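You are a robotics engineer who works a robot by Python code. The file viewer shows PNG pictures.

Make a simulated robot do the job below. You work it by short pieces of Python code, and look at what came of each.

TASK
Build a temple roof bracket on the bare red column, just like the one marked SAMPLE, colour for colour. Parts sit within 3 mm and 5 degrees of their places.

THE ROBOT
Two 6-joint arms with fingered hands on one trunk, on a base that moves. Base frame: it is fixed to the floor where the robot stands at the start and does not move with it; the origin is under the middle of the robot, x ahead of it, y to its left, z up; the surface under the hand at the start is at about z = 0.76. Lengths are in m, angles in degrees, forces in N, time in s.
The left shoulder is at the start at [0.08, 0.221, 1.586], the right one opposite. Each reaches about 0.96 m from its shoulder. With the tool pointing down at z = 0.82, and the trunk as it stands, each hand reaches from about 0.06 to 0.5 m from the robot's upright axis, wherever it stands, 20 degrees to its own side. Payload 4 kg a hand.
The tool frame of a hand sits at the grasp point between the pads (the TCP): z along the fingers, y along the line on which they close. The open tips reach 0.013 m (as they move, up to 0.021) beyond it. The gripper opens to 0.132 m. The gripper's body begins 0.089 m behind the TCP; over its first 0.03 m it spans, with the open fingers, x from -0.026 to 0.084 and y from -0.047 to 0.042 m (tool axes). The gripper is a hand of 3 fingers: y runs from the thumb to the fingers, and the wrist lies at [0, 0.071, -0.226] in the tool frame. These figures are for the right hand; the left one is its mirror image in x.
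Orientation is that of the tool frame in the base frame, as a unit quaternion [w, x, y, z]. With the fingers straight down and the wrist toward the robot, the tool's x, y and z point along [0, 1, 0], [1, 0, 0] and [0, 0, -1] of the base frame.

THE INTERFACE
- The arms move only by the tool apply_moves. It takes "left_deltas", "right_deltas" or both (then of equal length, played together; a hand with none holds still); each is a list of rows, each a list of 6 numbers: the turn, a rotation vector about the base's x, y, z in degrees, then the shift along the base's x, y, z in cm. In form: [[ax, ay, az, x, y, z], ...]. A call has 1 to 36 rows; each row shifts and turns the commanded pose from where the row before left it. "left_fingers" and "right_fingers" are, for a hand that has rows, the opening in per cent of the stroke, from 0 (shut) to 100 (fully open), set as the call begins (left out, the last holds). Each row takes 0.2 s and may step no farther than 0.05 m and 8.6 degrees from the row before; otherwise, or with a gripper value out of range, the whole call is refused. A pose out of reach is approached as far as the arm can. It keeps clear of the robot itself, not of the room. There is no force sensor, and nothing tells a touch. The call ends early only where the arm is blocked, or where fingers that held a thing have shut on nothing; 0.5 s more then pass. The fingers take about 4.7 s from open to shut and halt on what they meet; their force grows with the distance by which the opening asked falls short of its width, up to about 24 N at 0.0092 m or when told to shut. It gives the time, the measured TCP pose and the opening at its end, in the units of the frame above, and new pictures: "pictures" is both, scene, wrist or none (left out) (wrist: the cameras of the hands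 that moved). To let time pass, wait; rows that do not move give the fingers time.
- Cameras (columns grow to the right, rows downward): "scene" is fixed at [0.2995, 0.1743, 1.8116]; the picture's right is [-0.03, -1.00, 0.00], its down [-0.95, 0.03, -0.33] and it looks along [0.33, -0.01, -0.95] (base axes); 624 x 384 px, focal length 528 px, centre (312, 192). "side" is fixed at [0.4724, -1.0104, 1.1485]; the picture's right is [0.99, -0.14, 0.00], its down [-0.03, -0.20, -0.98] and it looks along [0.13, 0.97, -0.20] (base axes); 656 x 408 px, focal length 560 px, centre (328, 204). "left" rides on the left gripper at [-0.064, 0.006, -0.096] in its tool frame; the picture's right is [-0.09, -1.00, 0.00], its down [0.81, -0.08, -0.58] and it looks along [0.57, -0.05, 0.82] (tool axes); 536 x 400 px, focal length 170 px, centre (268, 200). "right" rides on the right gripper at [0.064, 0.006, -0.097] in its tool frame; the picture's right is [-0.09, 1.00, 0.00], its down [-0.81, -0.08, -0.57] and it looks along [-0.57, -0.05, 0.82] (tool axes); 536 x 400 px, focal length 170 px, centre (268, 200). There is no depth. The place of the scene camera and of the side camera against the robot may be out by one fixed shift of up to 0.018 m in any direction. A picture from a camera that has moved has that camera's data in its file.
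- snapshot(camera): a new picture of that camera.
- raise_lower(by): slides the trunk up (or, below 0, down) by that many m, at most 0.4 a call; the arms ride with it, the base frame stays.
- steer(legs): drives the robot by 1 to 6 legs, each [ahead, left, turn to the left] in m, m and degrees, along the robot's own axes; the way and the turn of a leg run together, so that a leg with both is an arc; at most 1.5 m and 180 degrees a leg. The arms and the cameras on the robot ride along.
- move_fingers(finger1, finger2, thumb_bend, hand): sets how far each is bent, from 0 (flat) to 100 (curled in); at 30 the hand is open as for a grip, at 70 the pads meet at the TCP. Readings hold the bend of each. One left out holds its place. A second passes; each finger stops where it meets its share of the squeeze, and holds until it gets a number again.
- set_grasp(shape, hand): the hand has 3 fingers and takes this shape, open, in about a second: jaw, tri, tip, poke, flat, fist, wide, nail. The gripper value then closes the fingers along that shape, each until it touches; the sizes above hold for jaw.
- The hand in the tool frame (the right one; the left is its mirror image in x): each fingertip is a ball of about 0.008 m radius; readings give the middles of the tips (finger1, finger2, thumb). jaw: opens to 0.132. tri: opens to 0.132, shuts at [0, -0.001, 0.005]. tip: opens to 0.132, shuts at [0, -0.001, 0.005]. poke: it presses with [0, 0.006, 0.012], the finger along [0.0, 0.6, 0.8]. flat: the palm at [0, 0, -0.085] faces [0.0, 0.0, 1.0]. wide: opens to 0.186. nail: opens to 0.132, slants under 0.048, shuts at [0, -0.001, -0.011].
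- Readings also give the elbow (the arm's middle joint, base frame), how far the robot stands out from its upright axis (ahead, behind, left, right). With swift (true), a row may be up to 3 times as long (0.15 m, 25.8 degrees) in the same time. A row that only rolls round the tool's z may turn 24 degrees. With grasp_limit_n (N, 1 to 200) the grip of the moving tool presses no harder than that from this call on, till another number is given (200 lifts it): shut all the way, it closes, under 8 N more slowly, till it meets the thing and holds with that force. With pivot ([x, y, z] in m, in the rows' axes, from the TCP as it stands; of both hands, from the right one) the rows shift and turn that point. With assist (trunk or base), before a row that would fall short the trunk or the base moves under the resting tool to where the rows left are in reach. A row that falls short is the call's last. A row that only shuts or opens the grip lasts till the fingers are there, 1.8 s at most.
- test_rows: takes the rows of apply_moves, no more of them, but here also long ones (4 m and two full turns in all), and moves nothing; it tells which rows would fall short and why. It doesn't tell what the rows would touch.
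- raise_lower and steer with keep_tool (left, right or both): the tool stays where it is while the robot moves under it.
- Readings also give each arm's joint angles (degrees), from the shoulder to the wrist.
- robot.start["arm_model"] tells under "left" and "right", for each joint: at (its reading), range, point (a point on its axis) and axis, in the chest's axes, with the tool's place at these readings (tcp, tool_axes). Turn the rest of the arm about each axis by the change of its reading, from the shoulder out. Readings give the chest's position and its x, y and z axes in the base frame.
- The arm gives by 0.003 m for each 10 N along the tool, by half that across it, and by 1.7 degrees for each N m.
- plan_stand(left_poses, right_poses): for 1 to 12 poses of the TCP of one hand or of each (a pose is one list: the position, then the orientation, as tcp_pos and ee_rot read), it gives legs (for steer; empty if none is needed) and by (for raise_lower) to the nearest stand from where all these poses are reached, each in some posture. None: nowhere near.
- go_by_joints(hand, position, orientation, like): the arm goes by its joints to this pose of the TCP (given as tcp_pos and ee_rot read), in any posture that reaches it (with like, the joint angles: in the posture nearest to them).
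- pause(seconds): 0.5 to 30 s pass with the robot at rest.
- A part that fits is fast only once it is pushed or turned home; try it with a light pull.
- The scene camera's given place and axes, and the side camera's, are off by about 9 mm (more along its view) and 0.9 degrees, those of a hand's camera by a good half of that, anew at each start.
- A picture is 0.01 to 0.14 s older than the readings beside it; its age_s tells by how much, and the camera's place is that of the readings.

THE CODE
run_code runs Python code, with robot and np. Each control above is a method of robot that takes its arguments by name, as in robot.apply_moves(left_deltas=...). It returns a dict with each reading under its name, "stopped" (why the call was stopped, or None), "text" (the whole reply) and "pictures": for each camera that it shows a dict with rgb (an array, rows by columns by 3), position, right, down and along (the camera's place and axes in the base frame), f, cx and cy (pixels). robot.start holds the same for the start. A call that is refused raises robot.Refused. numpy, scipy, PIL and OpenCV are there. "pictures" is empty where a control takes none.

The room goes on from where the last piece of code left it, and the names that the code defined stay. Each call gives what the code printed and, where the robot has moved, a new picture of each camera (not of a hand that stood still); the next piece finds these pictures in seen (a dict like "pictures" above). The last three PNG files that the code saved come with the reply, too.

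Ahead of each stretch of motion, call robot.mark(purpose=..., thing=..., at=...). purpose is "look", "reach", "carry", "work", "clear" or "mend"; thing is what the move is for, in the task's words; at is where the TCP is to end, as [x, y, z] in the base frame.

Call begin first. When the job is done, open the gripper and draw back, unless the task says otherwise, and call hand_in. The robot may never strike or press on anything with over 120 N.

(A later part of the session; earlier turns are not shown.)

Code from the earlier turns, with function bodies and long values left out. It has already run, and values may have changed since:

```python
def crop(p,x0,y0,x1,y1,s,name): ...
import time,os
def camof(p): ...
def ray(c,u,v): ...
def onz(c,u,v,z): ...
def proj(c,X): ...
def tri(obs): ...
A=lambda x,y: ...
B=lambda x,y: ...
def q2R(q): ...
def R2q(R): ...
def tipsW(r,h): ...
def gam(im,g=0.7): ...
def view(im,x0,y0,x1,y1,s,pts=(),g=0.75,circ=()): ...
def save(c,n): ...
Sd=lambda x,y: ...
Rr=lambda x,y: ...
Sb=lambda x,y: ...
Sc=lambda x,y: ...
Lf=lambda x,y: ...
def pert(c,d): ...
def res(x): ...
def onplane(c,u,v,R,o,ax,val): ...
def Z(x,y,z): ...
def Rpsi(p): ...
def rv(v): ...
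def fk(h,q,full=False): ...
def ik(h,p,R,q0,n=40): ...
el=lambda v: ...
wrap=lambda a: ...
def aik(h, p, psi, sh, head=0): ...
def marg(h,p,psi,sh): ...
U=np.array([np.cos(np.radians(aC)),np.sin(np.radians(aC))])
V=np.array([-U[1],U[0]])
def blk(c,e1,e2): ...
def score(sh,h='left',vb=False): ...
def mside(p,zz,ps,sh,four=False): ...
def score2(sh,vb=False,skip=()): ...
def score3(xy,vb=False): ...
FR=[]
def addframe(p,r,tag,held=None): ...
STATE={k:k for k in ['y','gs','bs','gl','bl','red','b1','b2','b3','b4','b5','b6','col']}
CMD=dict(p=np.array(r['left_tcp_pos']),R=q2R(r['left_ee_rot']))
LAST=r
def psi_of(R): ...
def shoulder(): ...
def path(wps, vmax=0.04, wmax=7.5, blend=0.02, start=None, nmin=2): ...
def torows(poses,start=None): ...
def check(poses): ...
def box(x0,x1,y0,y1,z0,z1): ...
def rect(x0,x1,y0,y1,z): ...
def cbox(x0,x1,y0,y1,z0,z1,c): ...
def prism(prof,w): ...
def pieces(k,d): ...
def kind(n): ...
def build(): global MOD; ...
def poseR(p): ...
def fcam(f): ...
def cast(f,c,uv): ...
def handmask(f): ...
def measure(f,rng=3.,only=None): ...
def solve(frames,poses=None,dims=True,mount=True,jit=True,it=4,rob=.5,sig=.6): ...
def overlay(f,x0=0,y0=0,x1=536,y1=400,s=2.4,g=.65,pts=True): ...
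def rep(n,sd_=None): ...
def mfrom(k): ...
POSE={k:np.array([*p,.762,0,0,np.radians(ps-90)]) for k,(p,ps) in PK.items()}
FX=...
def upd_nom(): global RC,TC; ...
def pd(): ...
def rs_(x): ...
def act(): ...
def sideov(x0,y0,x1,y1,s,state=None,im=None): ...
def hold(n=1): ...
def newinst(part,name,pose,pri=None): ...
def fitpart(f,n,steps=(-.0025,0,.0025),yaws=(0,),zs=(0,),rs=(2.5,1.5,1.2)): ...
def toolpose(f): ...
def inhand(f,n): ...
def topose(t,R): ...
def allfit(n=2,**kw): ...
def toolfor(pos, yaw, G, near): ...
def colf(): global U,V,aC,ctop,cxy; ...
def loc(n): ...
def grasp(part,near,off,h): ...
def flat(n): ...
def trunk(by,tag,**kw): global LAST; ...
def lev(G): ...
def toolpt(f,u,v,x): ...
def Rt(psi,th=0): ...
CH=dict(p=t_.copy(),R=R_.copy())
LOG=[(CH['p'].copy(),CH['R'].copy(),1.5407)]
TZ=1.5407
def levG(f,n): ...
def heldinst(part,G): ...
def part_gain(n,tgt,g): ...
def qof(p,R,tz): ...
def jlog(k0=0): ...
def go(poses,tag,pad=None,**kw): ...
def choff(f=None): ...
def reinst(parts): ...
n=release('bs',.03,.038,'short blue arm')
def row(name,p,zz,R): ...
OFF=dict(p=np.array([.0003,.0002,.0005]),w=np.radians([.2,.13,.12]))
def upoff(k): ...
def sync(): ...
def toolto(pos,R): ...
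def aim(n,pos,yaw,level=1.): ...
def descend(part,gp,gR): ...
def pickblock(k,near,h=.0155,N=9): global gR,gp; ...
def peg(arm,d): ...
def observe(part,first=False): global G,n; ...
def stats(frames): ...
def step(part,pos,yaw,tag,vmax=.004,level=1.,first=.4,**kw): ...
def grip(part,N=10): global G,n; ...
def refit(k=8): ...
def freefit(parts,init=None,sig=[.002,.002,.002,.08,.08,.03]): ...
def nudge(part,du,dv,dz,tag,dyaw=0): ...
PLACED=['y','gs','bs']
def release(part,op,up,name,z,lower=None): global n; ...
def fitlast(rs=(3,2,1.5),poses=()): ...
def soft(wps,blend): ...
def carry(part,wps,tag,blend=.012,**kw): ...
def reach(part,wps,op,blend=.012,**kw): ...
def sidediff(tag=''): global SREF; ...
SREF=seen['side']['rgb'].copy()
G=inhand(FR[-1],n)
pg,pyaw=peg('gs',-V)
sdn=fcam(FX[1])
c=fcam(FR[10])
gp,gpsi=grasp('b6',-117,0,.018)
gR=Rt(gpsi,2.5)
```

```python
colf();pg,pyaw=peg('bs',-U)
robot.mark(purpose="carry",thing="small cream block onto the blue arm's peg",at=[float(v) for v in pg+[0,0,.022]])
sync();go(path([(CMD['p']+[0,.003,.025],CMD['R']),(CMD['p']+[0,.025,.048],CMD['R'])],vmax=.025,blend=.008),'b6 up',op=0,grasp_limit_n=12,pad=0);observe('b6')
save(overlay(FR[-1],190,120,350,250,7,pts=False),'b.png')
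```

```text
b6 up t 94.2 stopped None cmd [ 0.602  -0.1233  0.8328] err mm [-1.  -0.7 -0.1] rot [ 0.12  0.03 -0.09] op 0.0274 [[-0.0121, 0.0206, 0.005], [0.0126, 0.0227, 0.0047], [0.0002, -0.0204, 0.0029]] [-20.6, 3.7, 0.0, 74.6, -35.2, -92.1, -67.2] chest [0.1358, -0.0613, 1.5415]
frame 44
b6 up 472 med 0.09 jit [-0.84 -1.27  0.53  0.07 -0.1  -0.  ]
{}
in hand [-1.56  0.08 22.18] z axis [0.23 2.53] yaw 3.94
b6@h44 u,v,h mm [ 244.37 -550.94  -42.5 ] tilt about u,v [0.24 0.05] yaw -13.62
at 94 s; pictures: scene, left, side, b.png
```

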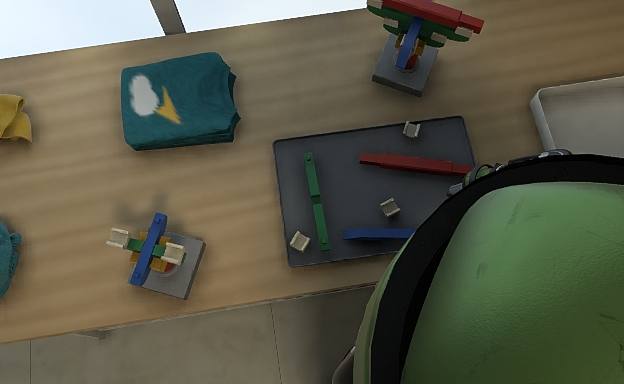

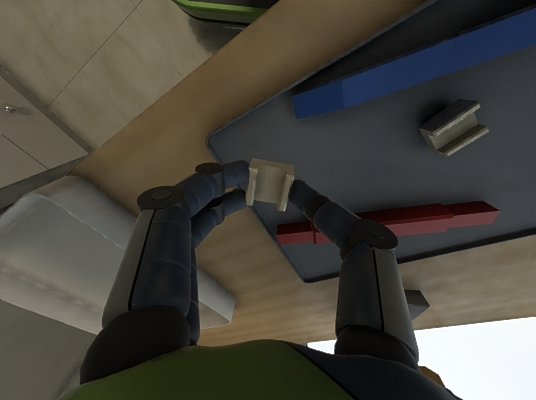

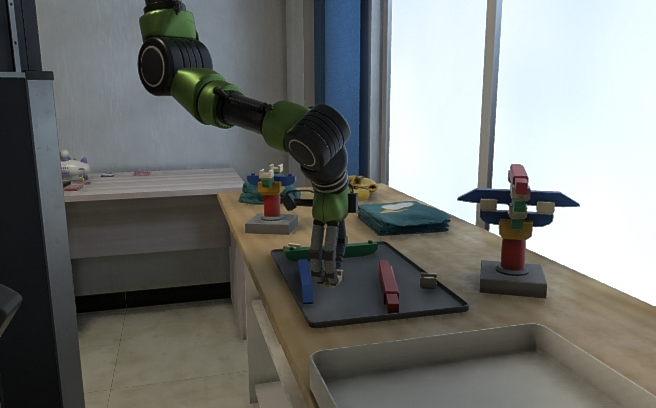

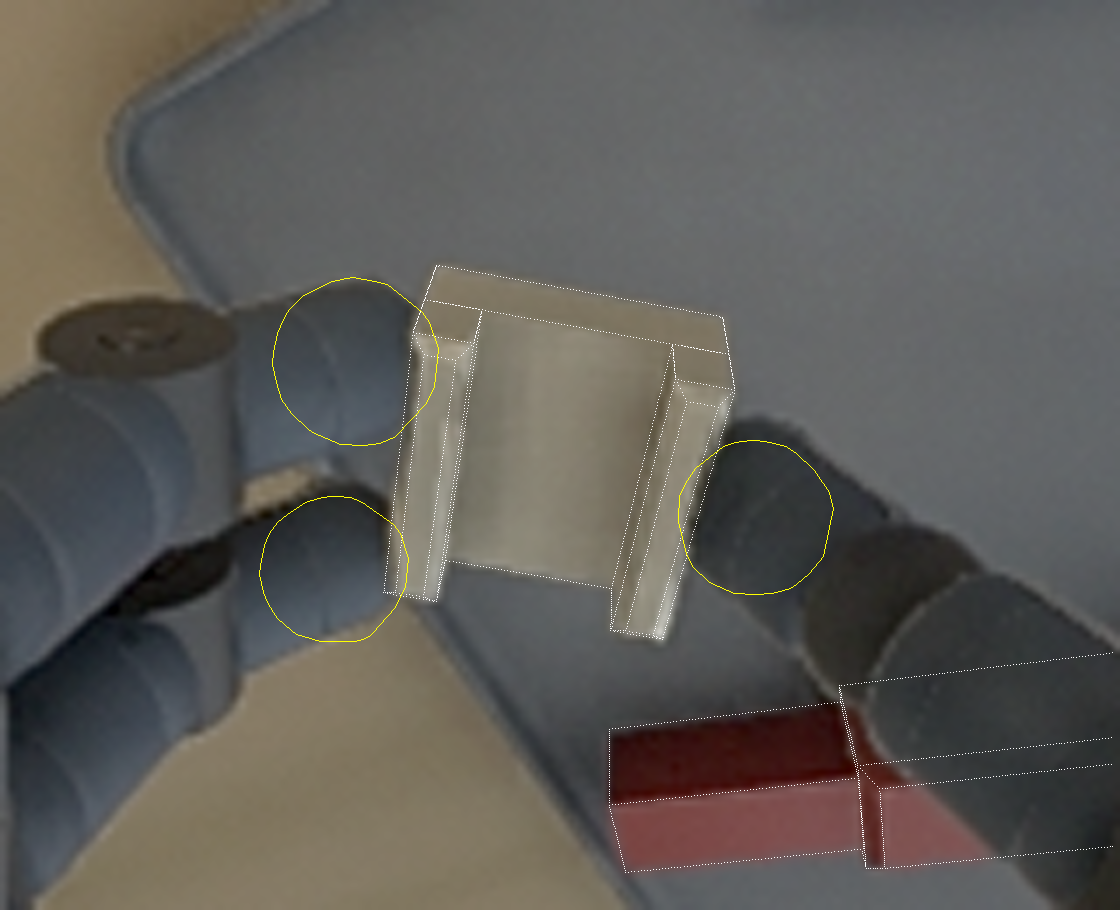

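```python
OFF['p'][:]=[.0004,.0002,.0005];OFF['w'][:]=np.radians([.18,.13,.12])
tp,tR=toolto(*toolfor(pg+[0,0,.012],pyaw,levG(FR[-1],n),-107))
carry('b6',[((.54,.2,.92),Rt(-108,2.5)),(tp+[0,-.08,.035],tR),(tp+[0,0,.028],tR),(tp,tR)],'b6 over')
sd_=allfit(1)
for k in PLACED: loc(STATE[k])
loc(n)
save(overlay(FR[-1],170,100,390,300,5,pts=False),'a.png');save(sideov(235,140,315,220,12),'b.png')
```

```text
left hand would fall short: row 10, 11, 12, 13, 14, 15 (row 10: the arm would meet the robot's body; short by 0.027 m and 1.0 degrees; another posture of the arm reaches the last pose; with assist the robot looks for a place from which the rows are in reach)
left fingertips at the last pose, as now bent (base frame): [[0.465, 0.472, 0.933], [0.488, 0.465, 0.933], [0.485, 0.509, 0.933]]
[ 0.5976 -0.1038  0.8375] -116.0 (np.float64(0.608), array([-18.,   1.,   0.,  77., -35., -92., -69.]))
[ 0.5912 -0.0701  0.8467] -115.1 (np.float64(0.584), array([-14.,  -3.,   0.,  84., -36., -92., -72.]))
[ 0.5841 -0.0327  0.8568] -114.1 (np.float64(0.56), array([-10.,  -8.,   0.,  90., -37., -92., -76.]))
[0.577  0.0047 0.867 ] -113.1 (np.float64(0.537), array([ -5., -12.,   0.,  96., -37., -90., -80.]))
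[0.5699 0.0421 0.8771] -112.1 (np.float64(0.516), array([  1., -16.,   0., 101., -37., -88., -85.]))
[0.5628 0.0795 0.8873] -111.2 (np.float64(0.497), array([  8., -19.,   0., 105., -38., -85., -90.]))
[0.5557 0.1169 0.8974] -110.2 (np.float64(0.481), array([ 16., -21.,   0., 109., -37., -82., -96.]))
[0.5487 0.1543 0.9076] -109.2 (np.float64(0.467), array([  25.,  -23.,    0.,  112.,  -36.,  -78., -103.]))
[0.5415 0.1917 0.9177] -108.2 (np.float64(0.456), array([  34.,  -24.,    0.,  114.,  -35.,  -74., -111.]))
[0.5319 0.2288 0.927 ] -107.2 (np.float64(0.448), array([  44.,  -24.,    0.,  115.,  -32.,  -71., -120.]))
[0.5216 0.2657 0.936 ] -106.2 (np.float64(0.443), array([  53.,  -23.,    0.,  116.,  -29.,  -68., -128.]))
[0.5112 0.3026 0.945 ] -105.2 (np.float64(0.441), array([  62.,  -22.,    0.,  117.,  -25.,  -66., -137.]))
[0.5009 0.3396 0.954 ] -104.2 (np.float64(0.443), array([  70.,  -19.,    0.,  116.,  -21.,  -66., -145.]))
[0.4905 0.3765 0.963 ] -103.2 (np.float64(0.448), array([  76.,  -16.,    0.,  115.,  -17.,  -66., -151.]))
[0.4816 0.4138 0.9702] -102.4 (np.float64(0.458), array([  82.,  -12.,    0.,  113.,  -14.,  -66., -157.]))
[0.4811 0.4529 0.9673] -102.3 (np.float64(0.483), array([  86.,   -7.,    0.,  108.,  -12.,  -65., -161.]))
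[0.4811 0.4857 0.9619] -102.3 (np.float64(0.507), array([  88.,   -3.,    0.,  103.,  -10.,  -64., -163.]))
[0.4811 0.4899 0.9461] -102.3 (np.float64(0.521), array([  89.,   -2.,    0.,  100.,  -10.,  -61., -163.]))
[0.4811 0.4899 0.9396] -102.3 (np.float64(0.525), array([  89.,   -2.,    0.,   99.,  -10.,  -60., -163.]))
[0.4811 0.4899 0.9371] -102.3 (np.float64(0.527), array([  89.,   -2.,    0.,   98.,  -10.,  -60., -163.]))
[0.4811 0.4899 0.9361] -102.3 (np.float64(0.528), array([  89.,   -2.,    0.,   98.,  -10.,  -60., -163.]))
left hand would fall short: row 10, 11, 12, 13, 14, 15 (row 10: the arm would meet the robot's body; short by 0.027 m and 1.0 degrees; another posture of the arm reaches the last pose; with assist the robot looks for a place from which the rows are in reach)
left fingertips at the last pose, as now bent (base frame): [[0.465, 0.472, 0.933], [0.488, 0.465, 0.933], [0.485, 0.509, 0.933]]
Traceback (most recent call last):
  File "code63", line 4, in <module>
    carry('b6',[((.54,.2,.92),Rt(-108,2.5)),(tp+[0,-.08,.035],tR),(tp+[0,0,.028],tR),(tp,tR)],'b6 over')
    ~~~~~^^^^^^^^^^^^^^^^^^^^^^^^^^^^^^^^^^^^^^^^^^^^^^^^^^^^^^^^^^^^^^^^^^^^^^^^^^^^^^^^^^^^^^^^^^^^^^^
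  File "code58", line 7, in carry
    if not tr.startswith('every'): print(tr);check(ps);raise Exception('reach')
                                                       ^^^^^^^^^^^^^^^^^^^^^^^^
Exception: reach
at 94 s; pictures: scene, side
```

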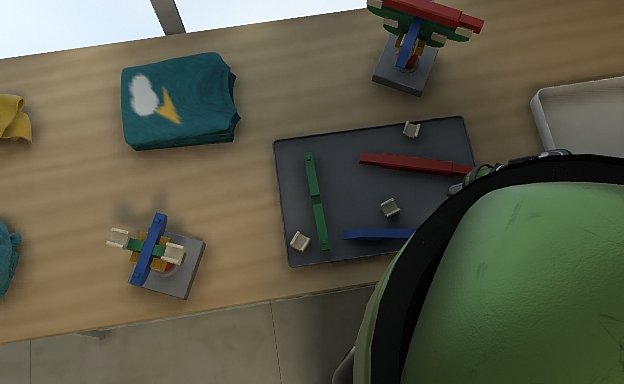

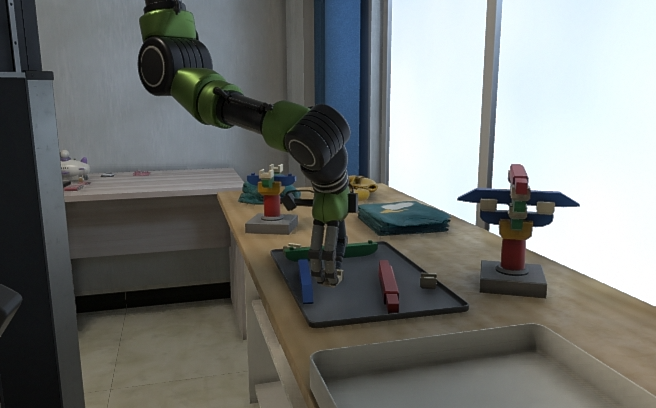

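```python
carry('b6',[((.615,.1,.885),Rt(-111,2.5)),((.58,.29,.95),Rt(-106,2.5)),(tp+[.035,-.08,.036],tR),(tp+[0,0,.03],tR),(tp,tR)],'b6 over',blend=.018)
sd_=allfit(1)
for k in PLACED: loc(STATE[k])
loc(n)
save(overlay(FR[-1],170,100,390,300,5,pts=False),'a.png');save(sideov(235,140,315,220,12),'b.png')
```

```text
b6 over t 98.9 stopped None cmd [0.4811 0.4899 0.9361] err mm [1.  1.1 1.7] rot [-0.09  0.02  0.15] op 0.0275 [[-0.0121, 0.0206, 0.005], [0.0123, 0.0223, 0.0047], [0.0, -0.0208, 0.0036]] [89.1, -2.6, 0.0, 99.0, -9.8, -60.1, -163.5] chest [0.1365, -0.0607, 1.5408]
frame 45
b6 over 428 med 0.17 jit [ 1.16 -1.26 -0.42 -0.02 -0.11 -0.09]
{'y@p40': (7, 0.11), 'gs@p40': (14, 0.09), 'bs@p40': (71, 0.21), 'b1@p40': (37, 0.32), 'col': (95, 0.22)}
in hand [-1.63 -0.38 22.07] z axis [0.45 2.49] yaw 3.94
b6@h45 u,v,h mm [-50.06   1.23  60.97] tilt about u,v [0.03 0.21] yaw 0.78
chain offset [0.6 1.3 1. ] [-0.01  0.1   0.15]
y@p40 u,v,h mm [ 0.17 -0.2   0.46] tilt about u,v [-0.07 -0.01] yaw 0.22
gs@p40 u,v,h mm [ 0.48 -0.3  22.88] tilt about u,v [ 0.01 -0.  ] yaw 0.36
bs@p40 u,v,h mm [ 0.73  0.16 22.73] tilt about u,v [-0.01 -0.  ] yaw 0.56
b1@p40 u,v,h mm [ 0.71 50.06 48.7 ] tilt about u,v [0.01 0.01] yaw 0.43
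b5@p40 u,v,h mm [  0.78 -50.72  48.8 ] tilt about u,v [0. 0.] yaw 0.05
b6@h45 u,v,h mm [-49.86   1.01  61.12] tilt about u,v [0.06 0.24] yaw 0.79
at 99 s; pictures: scene, left, side, a.png, b.png
```

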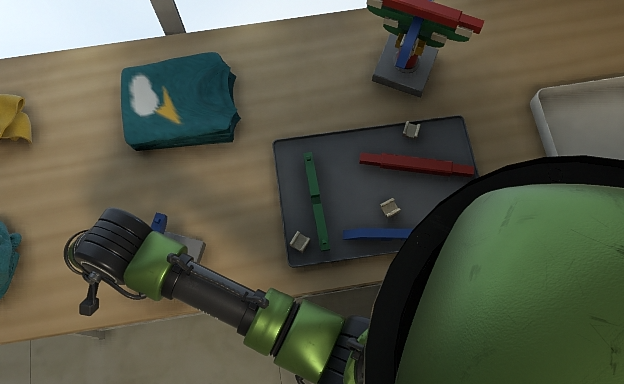

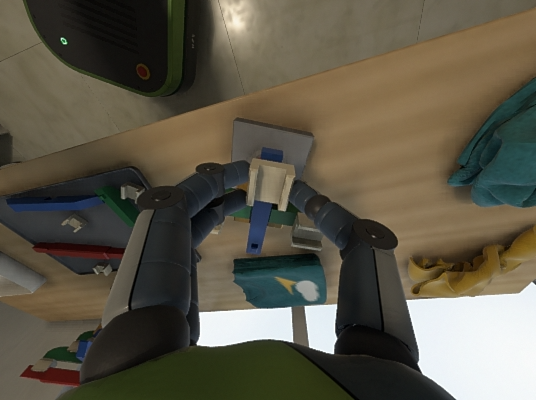

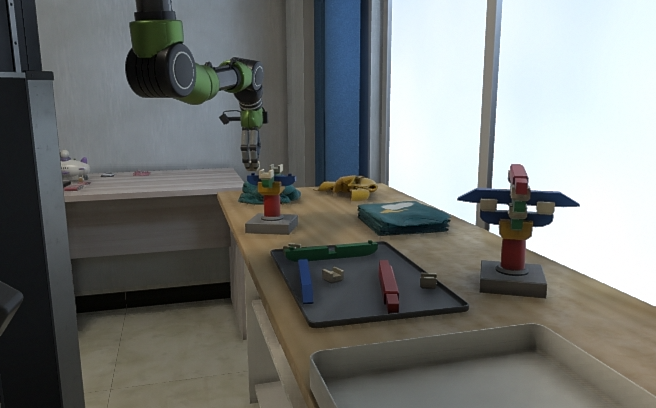

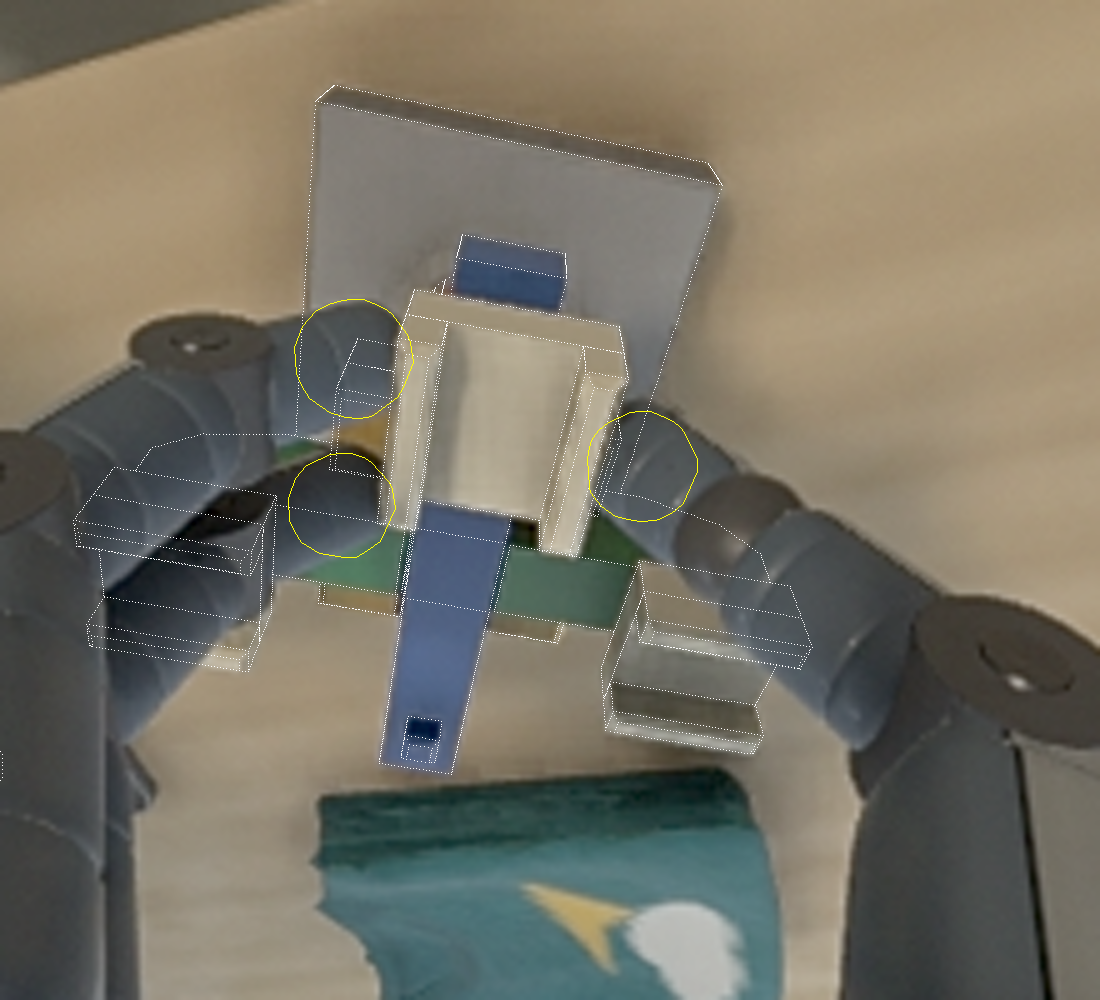

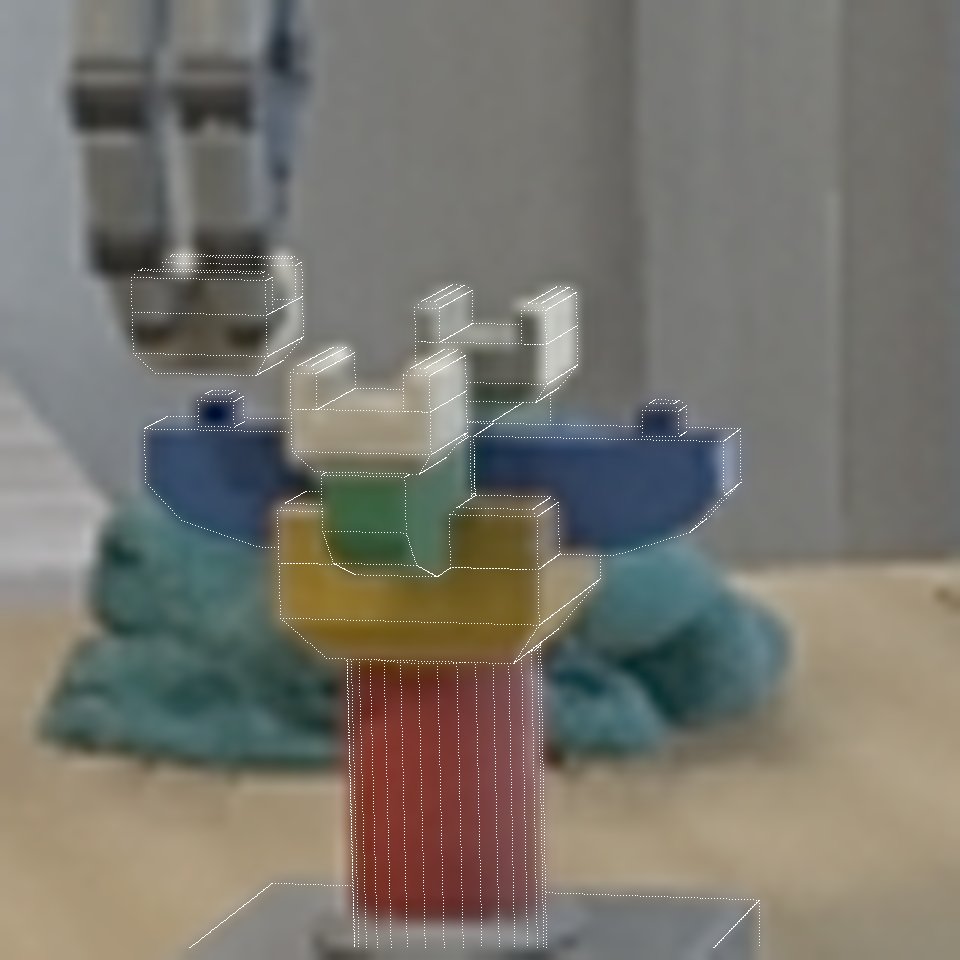

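```python
def seatblock(k,arm,dirn,bias=.0003):
    global G,pg,pyaw
    G=inhand(FR[-1],n);pg,pyaw=peg(arm,dirn);t=pg+np.r_[bias*dirn,0]
    e=(POSE[n][:2]-t[:2])
    if np.abs([e@U,e@V]).max()>.0008:
        d=step(k,t+[0,0,.008],pyaw,k+' near',level=0,first=.4,vmax=.003)
        if np.abs([d[:2]@U,d[:2]@V]).max()>.0009: print('HOLD');return
    step(k,t+[0,0,.0035],pyaw,k+' on',level=0,first=.05,vmax=.0025)
seatblock('b6','bs',-U)
save(overlay(FR[-1],170,100,390,300,5,pts=False),'a.png');save(sideov(235,140,315,220,12),'b.png')
```

```text
in hand [-1.63 -0.44 22.17] z axis [0.43 2.51] yaw 3.94
b6 near t 100.2 stopped None cmd [0.4812 0.4895 0.9322] err mm [ 0.4  0.8 -0.7] rot [0.03 0.05 0.35] op 0.0275 [[-0.0121, 0.0206, 0.005], [0.0123, 0.0223, 0.0047], [0.0, -0.0208, 0.0036]] [89.0, -2.7, 0.0, 98.3, -9.9, -59.3, -163.2] chest [0.1365, -0.0608, 1.5408]
frame 46
b6 near 440 med 0.14 jit [-0.25 -0.09 -0.61 -0.01 -0.01  0.07]
{'y@p40': (7, 0.11), 'gs@p40': (20, 0.08), 'bs@p40': (71, 0.12), 'b1@p40': (40, 0.16), 'col': (97, 0.14)}
in hand [-1.75 -0.44 21.98] z axis [0.6  2.56] yaw 3.83
b6@h46 u,v,h mm [-49.47   0.26  56.29] tilt about u,v [0.08 0.42] yaw 0.88
chain offset [1.1 1.5 0.4] [0.03 0.13 0.36]
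>> off target u,v,z [ 0.25  0.6  -0.25]
b6 on t 101.2 stopped None cmd [0.4813 0.4894 0.9275] err mm [-0.8 -1.2  2.4] rot [ 0.15 -0.11 -0.12] op 0.0276 [[-0.0121, 0.0206, 0.005], [0.0123, 0.0223, 0.0047], [0.0, -0.0208, 0.0036]] [89.1, -2.9, 0.0, 98.1, -9.7, -58.7, -163.7] chest [0.1365, -0.0608, 1.5408]
frame 47
b6 on 442 med 0.13 jit [-0.65  0.18  0.97  0.02 -0.02  0.  ]
{'y@p40': (7, 0.14), 'gs@p40': (21, 0.12), 'bs@p40': (75, 0.12), 'b1@p40': (39, 0.22), 'col': (98, 0.09)}
in hand [-1.85 -0.4  21.77] z axis [0.77 2.57] yaw 3.58
b6@h47 u,v,h mm [-49.75  -1.1   53.97] tilt about u,v [0.18 0.62] yaw 0.63
chain offset [0.9 0.6 2.2] [0.13 0.12 0.14]
>> off target u,v,z [-0.02 -0.76  1.93]
at 101 s; pictures: scene, left, side, a.png, b.png
```

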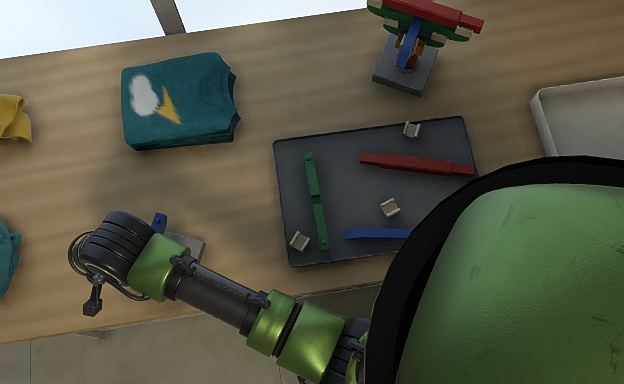

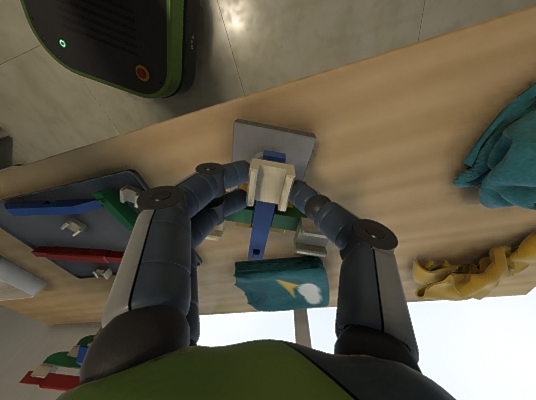

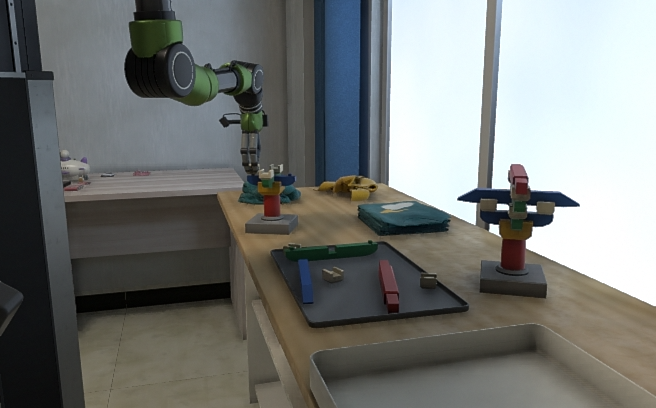

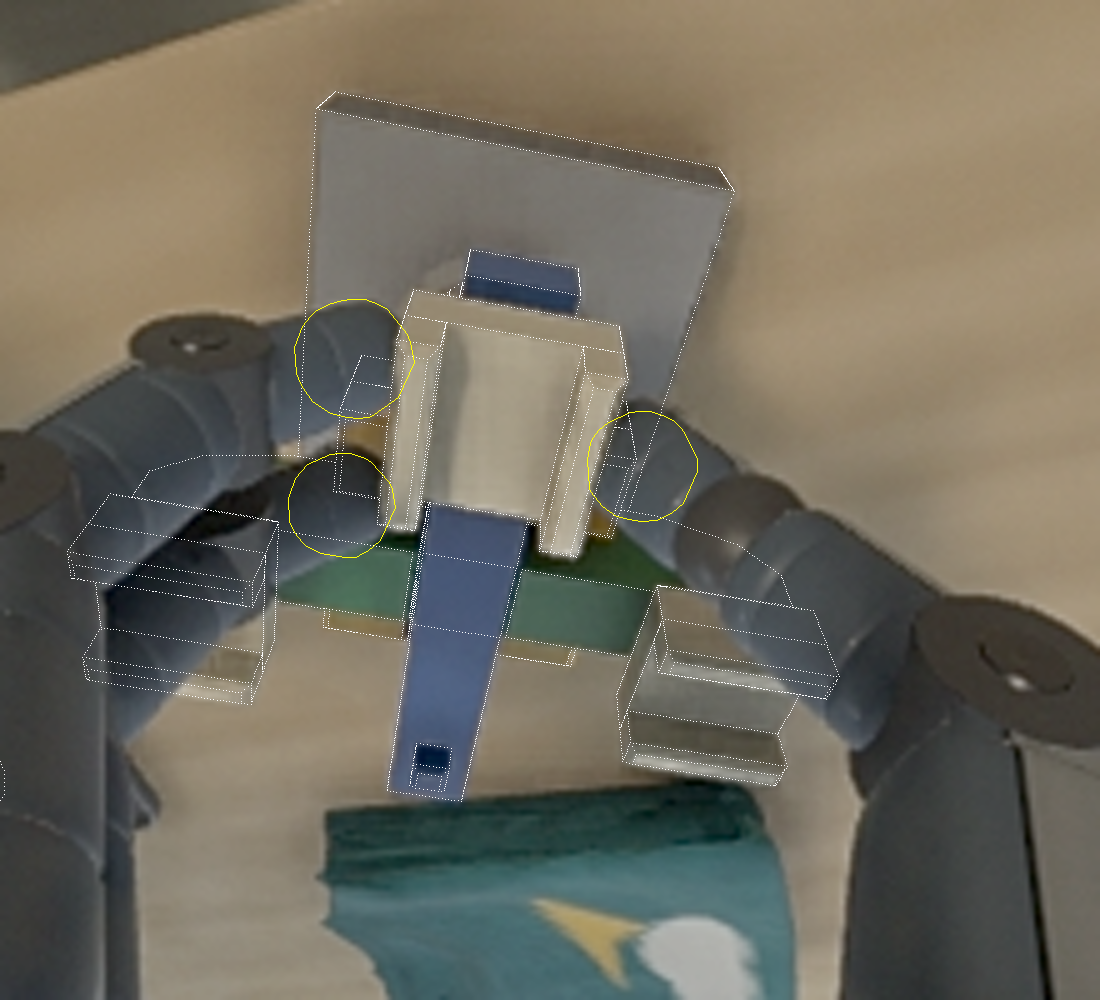

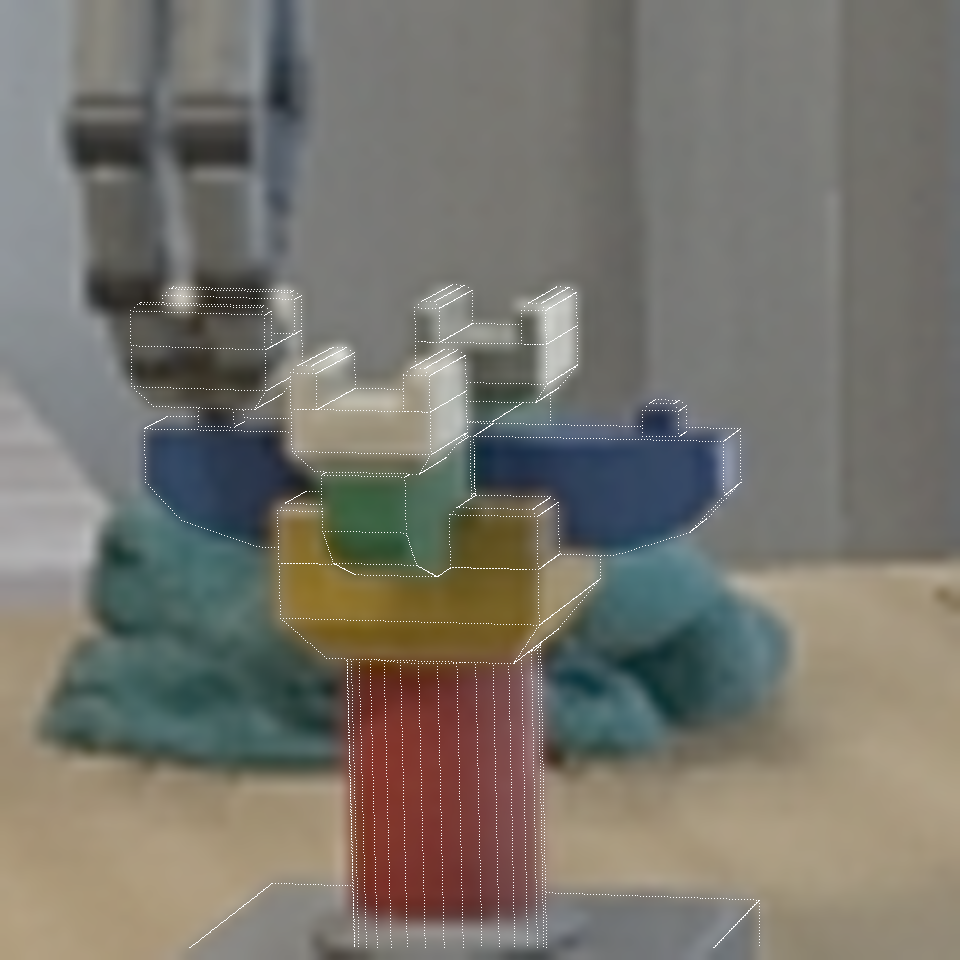

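```python
nudge('b6',0,.15,-2.3,'b6 down');choff()
save(overlay(FR[-1],170,100,390,300,5,pts=False),'a.png');save(sideov(235,140,315,220,12),'b.png')
```

```text
b6 down t 102.1 stopped None cmd [0.4812 0.489  0.9265] err mm [ 0.5 -0.1  0.1] rot [-0.05 -0.09  0.03] op 0.0276 [[-0.012, 0.02, 0.0047], [0.0123, 0.0223, 0.0047], [0.0, -0.0208, 0.0036]] [89.2, -2.8, 0.0, 97.5, -9.6, -58.3, -163.8] chest [0.1366, -0.0608, 1.5408]
frame 48
b6 down 457 med 0.13 jit [ 0.56  0.26 -0.1   0.07 -0.13 -0.06]
{'y@p40': (9, 0.2), 'gs@p40': (23, 0.09), 'bs@p40': (81, 0.19), 'b1@p40': (42, 0.16), 'col': (96, 0.1)}
in hand [-1.95 -0.4  21.59] z axis [0.81 2.6 ] yaw 3.61
b6@h48 u,v,h mm [-50.3   -0.35  51.12] tilt about u,v [0.11 0.75] yaw 0.6
chain offset [0.6 1.3 1.5] [0.07 0.23 0.14]
at 102 s; pictures: scene, left, side, a.png, b.png
```

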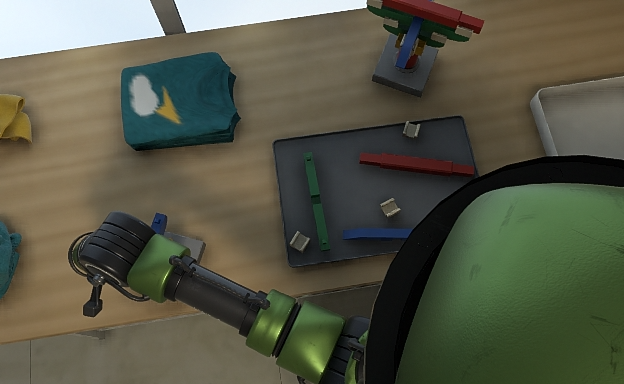

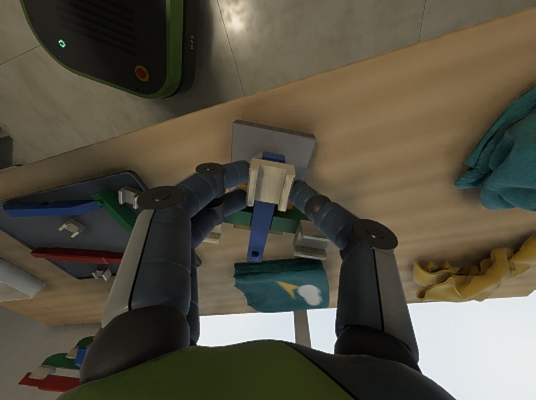

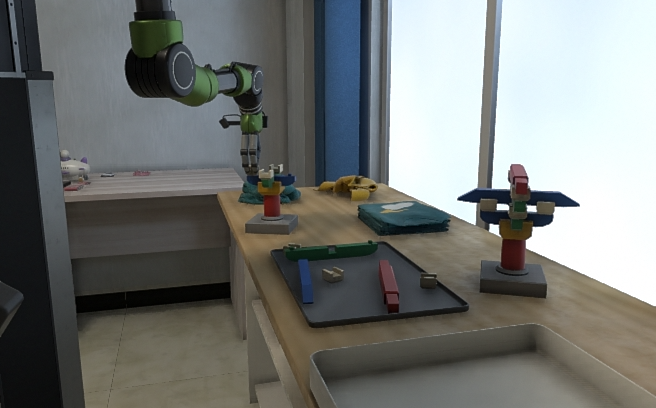

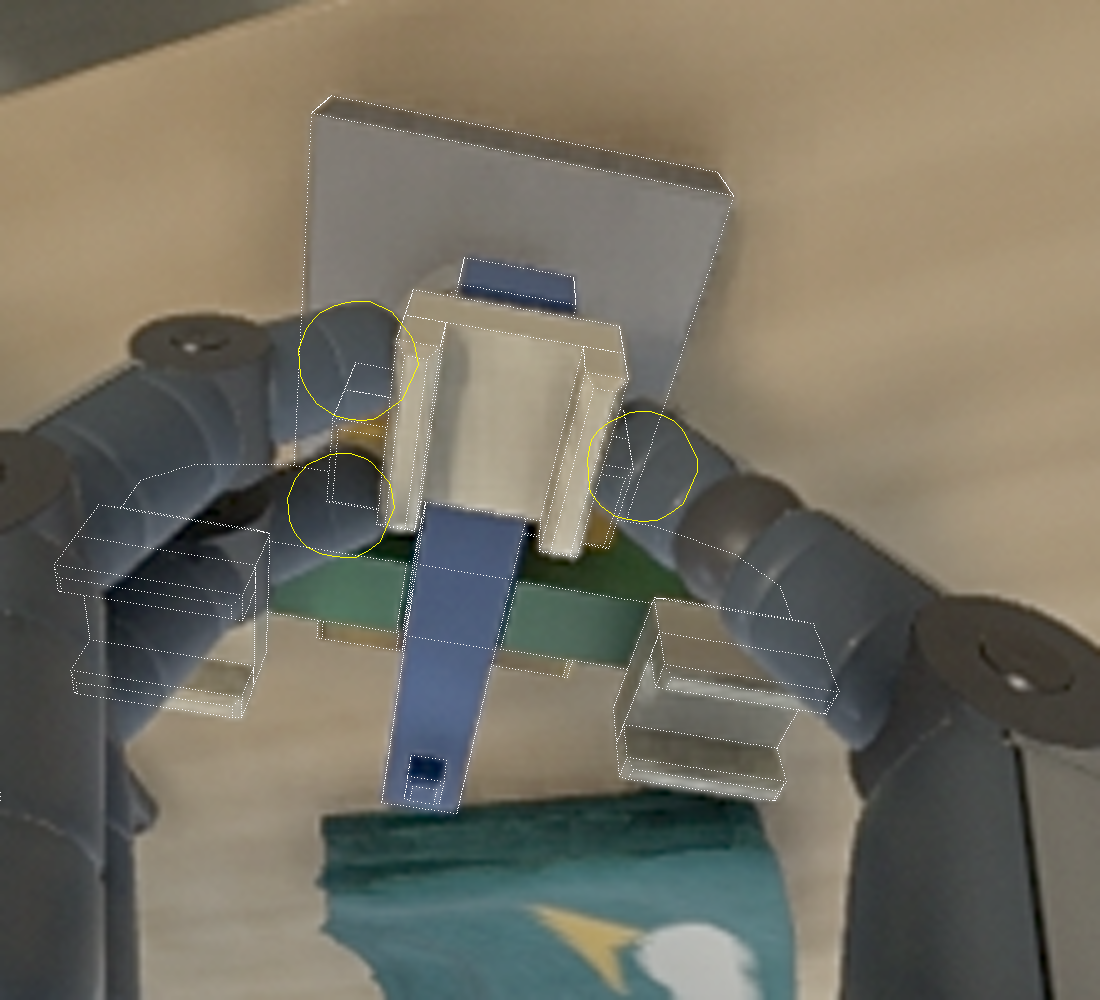

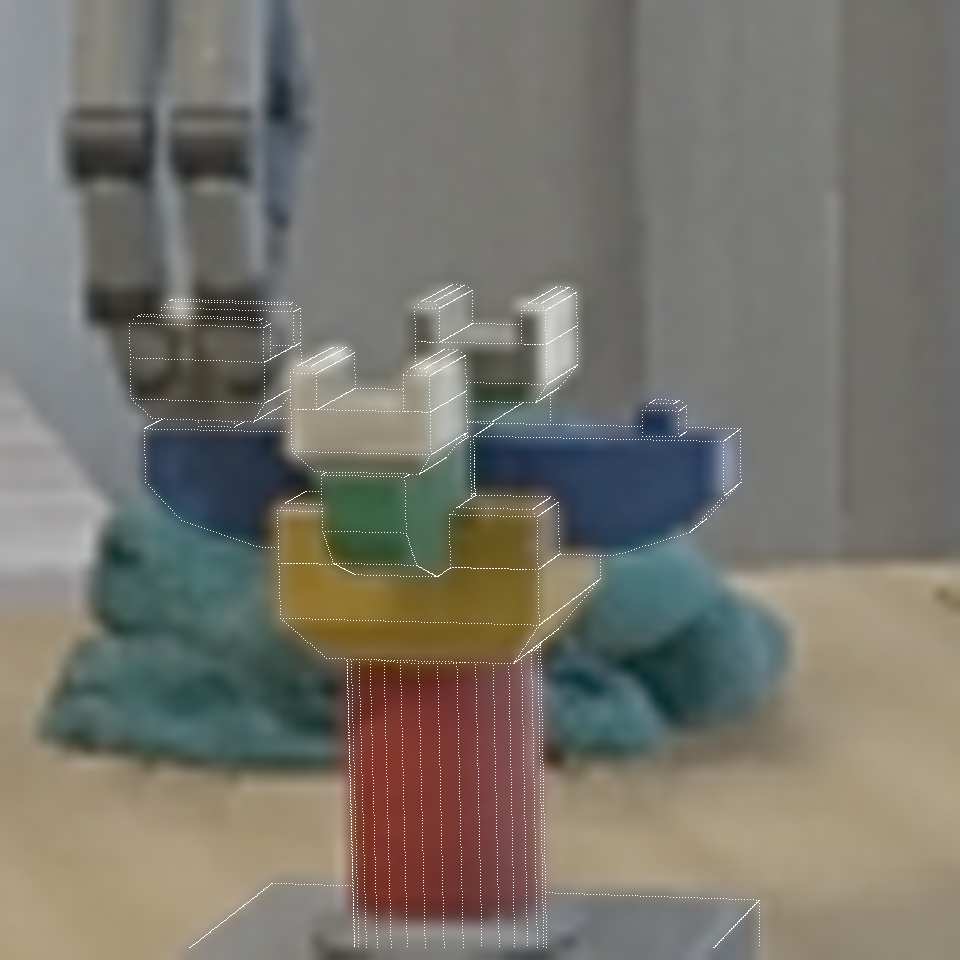

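```python
release('b6',.04,.038,'small cream block',pg[2],lower=np.r_[.0002*U,-.0013])
save(sideov(235,140,315,220,12),'b.png')
def trunk(by,tag):
    global LAST,TZ
    r=robot.raise_lower(by=by);LAST=r;CH['p']=CH['p']+[0,0,by];TZ+=by;LOG.append((CH['p'].copy(),CH['R'].copy(),TZ));sync()
    print(tag,r['t'],r['stopped'],r['left_opening'],r['left_joint angles'],r['chest position'],r['trunk travel left (down, up)'])
    time.sleep(.6);s=robot.snapshot(camera='left');f=addframe(s['pictures']['left'],r,tag);f['cmd']=dict(CMD);f['log']=len(LOG)-1;upd_nom()
OFF['p'][:]=[.0006,.0004,.001]
gp,gpsi=grasp('b4',-110,0,.0162);gR=Rt(gpsi,2.5);sync()
ps=path([((.54,.40,.964),Rt(-103,2.5)),(gp+[-.04,.03,.095],gR),(gp+[0,0,.088],gR)],blend=.02)
tr=robot.test_rows(left_deltas=torows(ps))['text'];print(tr)
assert tr.startswith('every') and abs(POSE[n][2]-pg[2])<.0015
robot.mark(purpose="reach",thing="small cream block",at=[float(v) for v in gp])
go(ps,'to b4',pic=False);trunk(-.06,'hover b4');fitlast();fitlast(rs=(1.5,1.3),poses=['b4']);upoff(.4)
save(overlay(FR[-1],pts=False),'a.png')
```

```text
seat t 103.0 stopped None cmd [0.4814 0.4889 0.9252] err mm [-0.5 -0.6 -0.6] rot [-0.05 -0.09  0.03] op 0.0276 [[-0.012, 0.02, 0.0047], [0.0123, 0.0223, 0.0047], [0.0, -0.0208, 0.0036]] [89.1, -2.9, 0.0, 97.3, -9.7, -58.0, -163.6] chest [0.1365, -0.0608, 1.5408]
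open t 104.2 stopped None cmd [0.4814 0.4889 0.9252] err mm [-0.6 -0.8 -0.7] rot [-0.05 -0.09  0.03] op 0.0397 [[-0.0116, 0.0277, 0.0049], [0.0124, 0.028, 0.005], [0.0, -0.0291, 0.0041]] [89.1, -2.9, 0.0, 97.3, -9.7, -57.9, -163.6] chest [0.1364, -0.0609, 1.5408]
above b6 t 105.6 stopped None cmd [0.4814 0.4889 0.9632] err mm [ 0.7 -1.7 -1.4] rot [-0.03  0.02  0.02] op 0.0403 [[-0.0115, 0.028, 0.0049], [0.0124, 0.028, 0.005], [0.0, -0.0291, 0.0041]] [88.9, -2.9, 0.0, 103.6, -9.3, -64.1, -164.5] chest [0.1365, -0.0608, 1.5408]
frame 49
above b6 453 med 0.13 jit [ 0.16 -0.11 -0.64  0.06 -0.07 -0.06]
y@p49 u,v,h mm [ 0.39 -0.15  0.49] tilt about u,v [-0.07 -0.01] yaw 0.1
gs@p49 u,v,h mm [ 0.46 -0.3  22.87] tilt about u,v [ 0.02 -0.  ] yaw 0.32
bs@p49 u,v,h mm [ 0.47 -0.07 22.67] tilt about u,v [-0.   -0.01] yaw 1.03
b1@p49 u,v,h mm [ 0.69 49.97 48.69] tilt about u,v [0.01 0.01] yaw 0.51
b5@p49 u,v,h mm [  0.78 -50.72  48.8 ] tilt about u,v [0. 0.] yaw 0.05
b6@p49 u,v,h mm [-49.73  -1.42  49.11] tilt about u,v [0.11 0.06] yaw 1.22
every row is in reach
left fingertips at the last pose, as now bent (base frame): [[0.778, -0.054, 0.867], [0.801, -0.062, 0.867], [0.808, -0.004, 0.865]]
to b4 t 109.6 stopped None cmd [ 0.7983 -0.0316  0.8712] err mm [ 1.1  0.5 -4.4] rot [-0.05  0.05 -0.18] op 0.0403 [[-0.0115, 0.028, 0.0049], [0.0124, 0.028, 0.005], [0.0, -0.0291, 0.0041]] [3.8, 24.1, 0.0, 52.5, -37.9, -80.9, -79.7] chest [0.1376, -0.0621, 1.5408]
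hover b4 110.9 None 0.0403 [3.9, 24.1, 0.0, 52.7, -37.9, -80.9, -79.8] [0.1368, -0.0619, 1.4807] [-0.734, 0.106]
hover b4 517 med 0.18 jit [-0.12  0.74  0.    0.02  0.07 -0.06]
hover b4 516 med 0.17 jit [-0.17  0.69 -0.1  -0.03  0.08 -0.06]
b4       [798.51 -31.57 762.54] [ -0.    -0.   -19.39] ('sd', array([0.15, 0.24, 0.01, 0.01, 0.01, 0.8 ]))
chain offset [ 2.2  1.5 -1.2] [0.14 0.13 0.12]
at 111 s; pictures: scene, right, left, side, b.png, a.png
```

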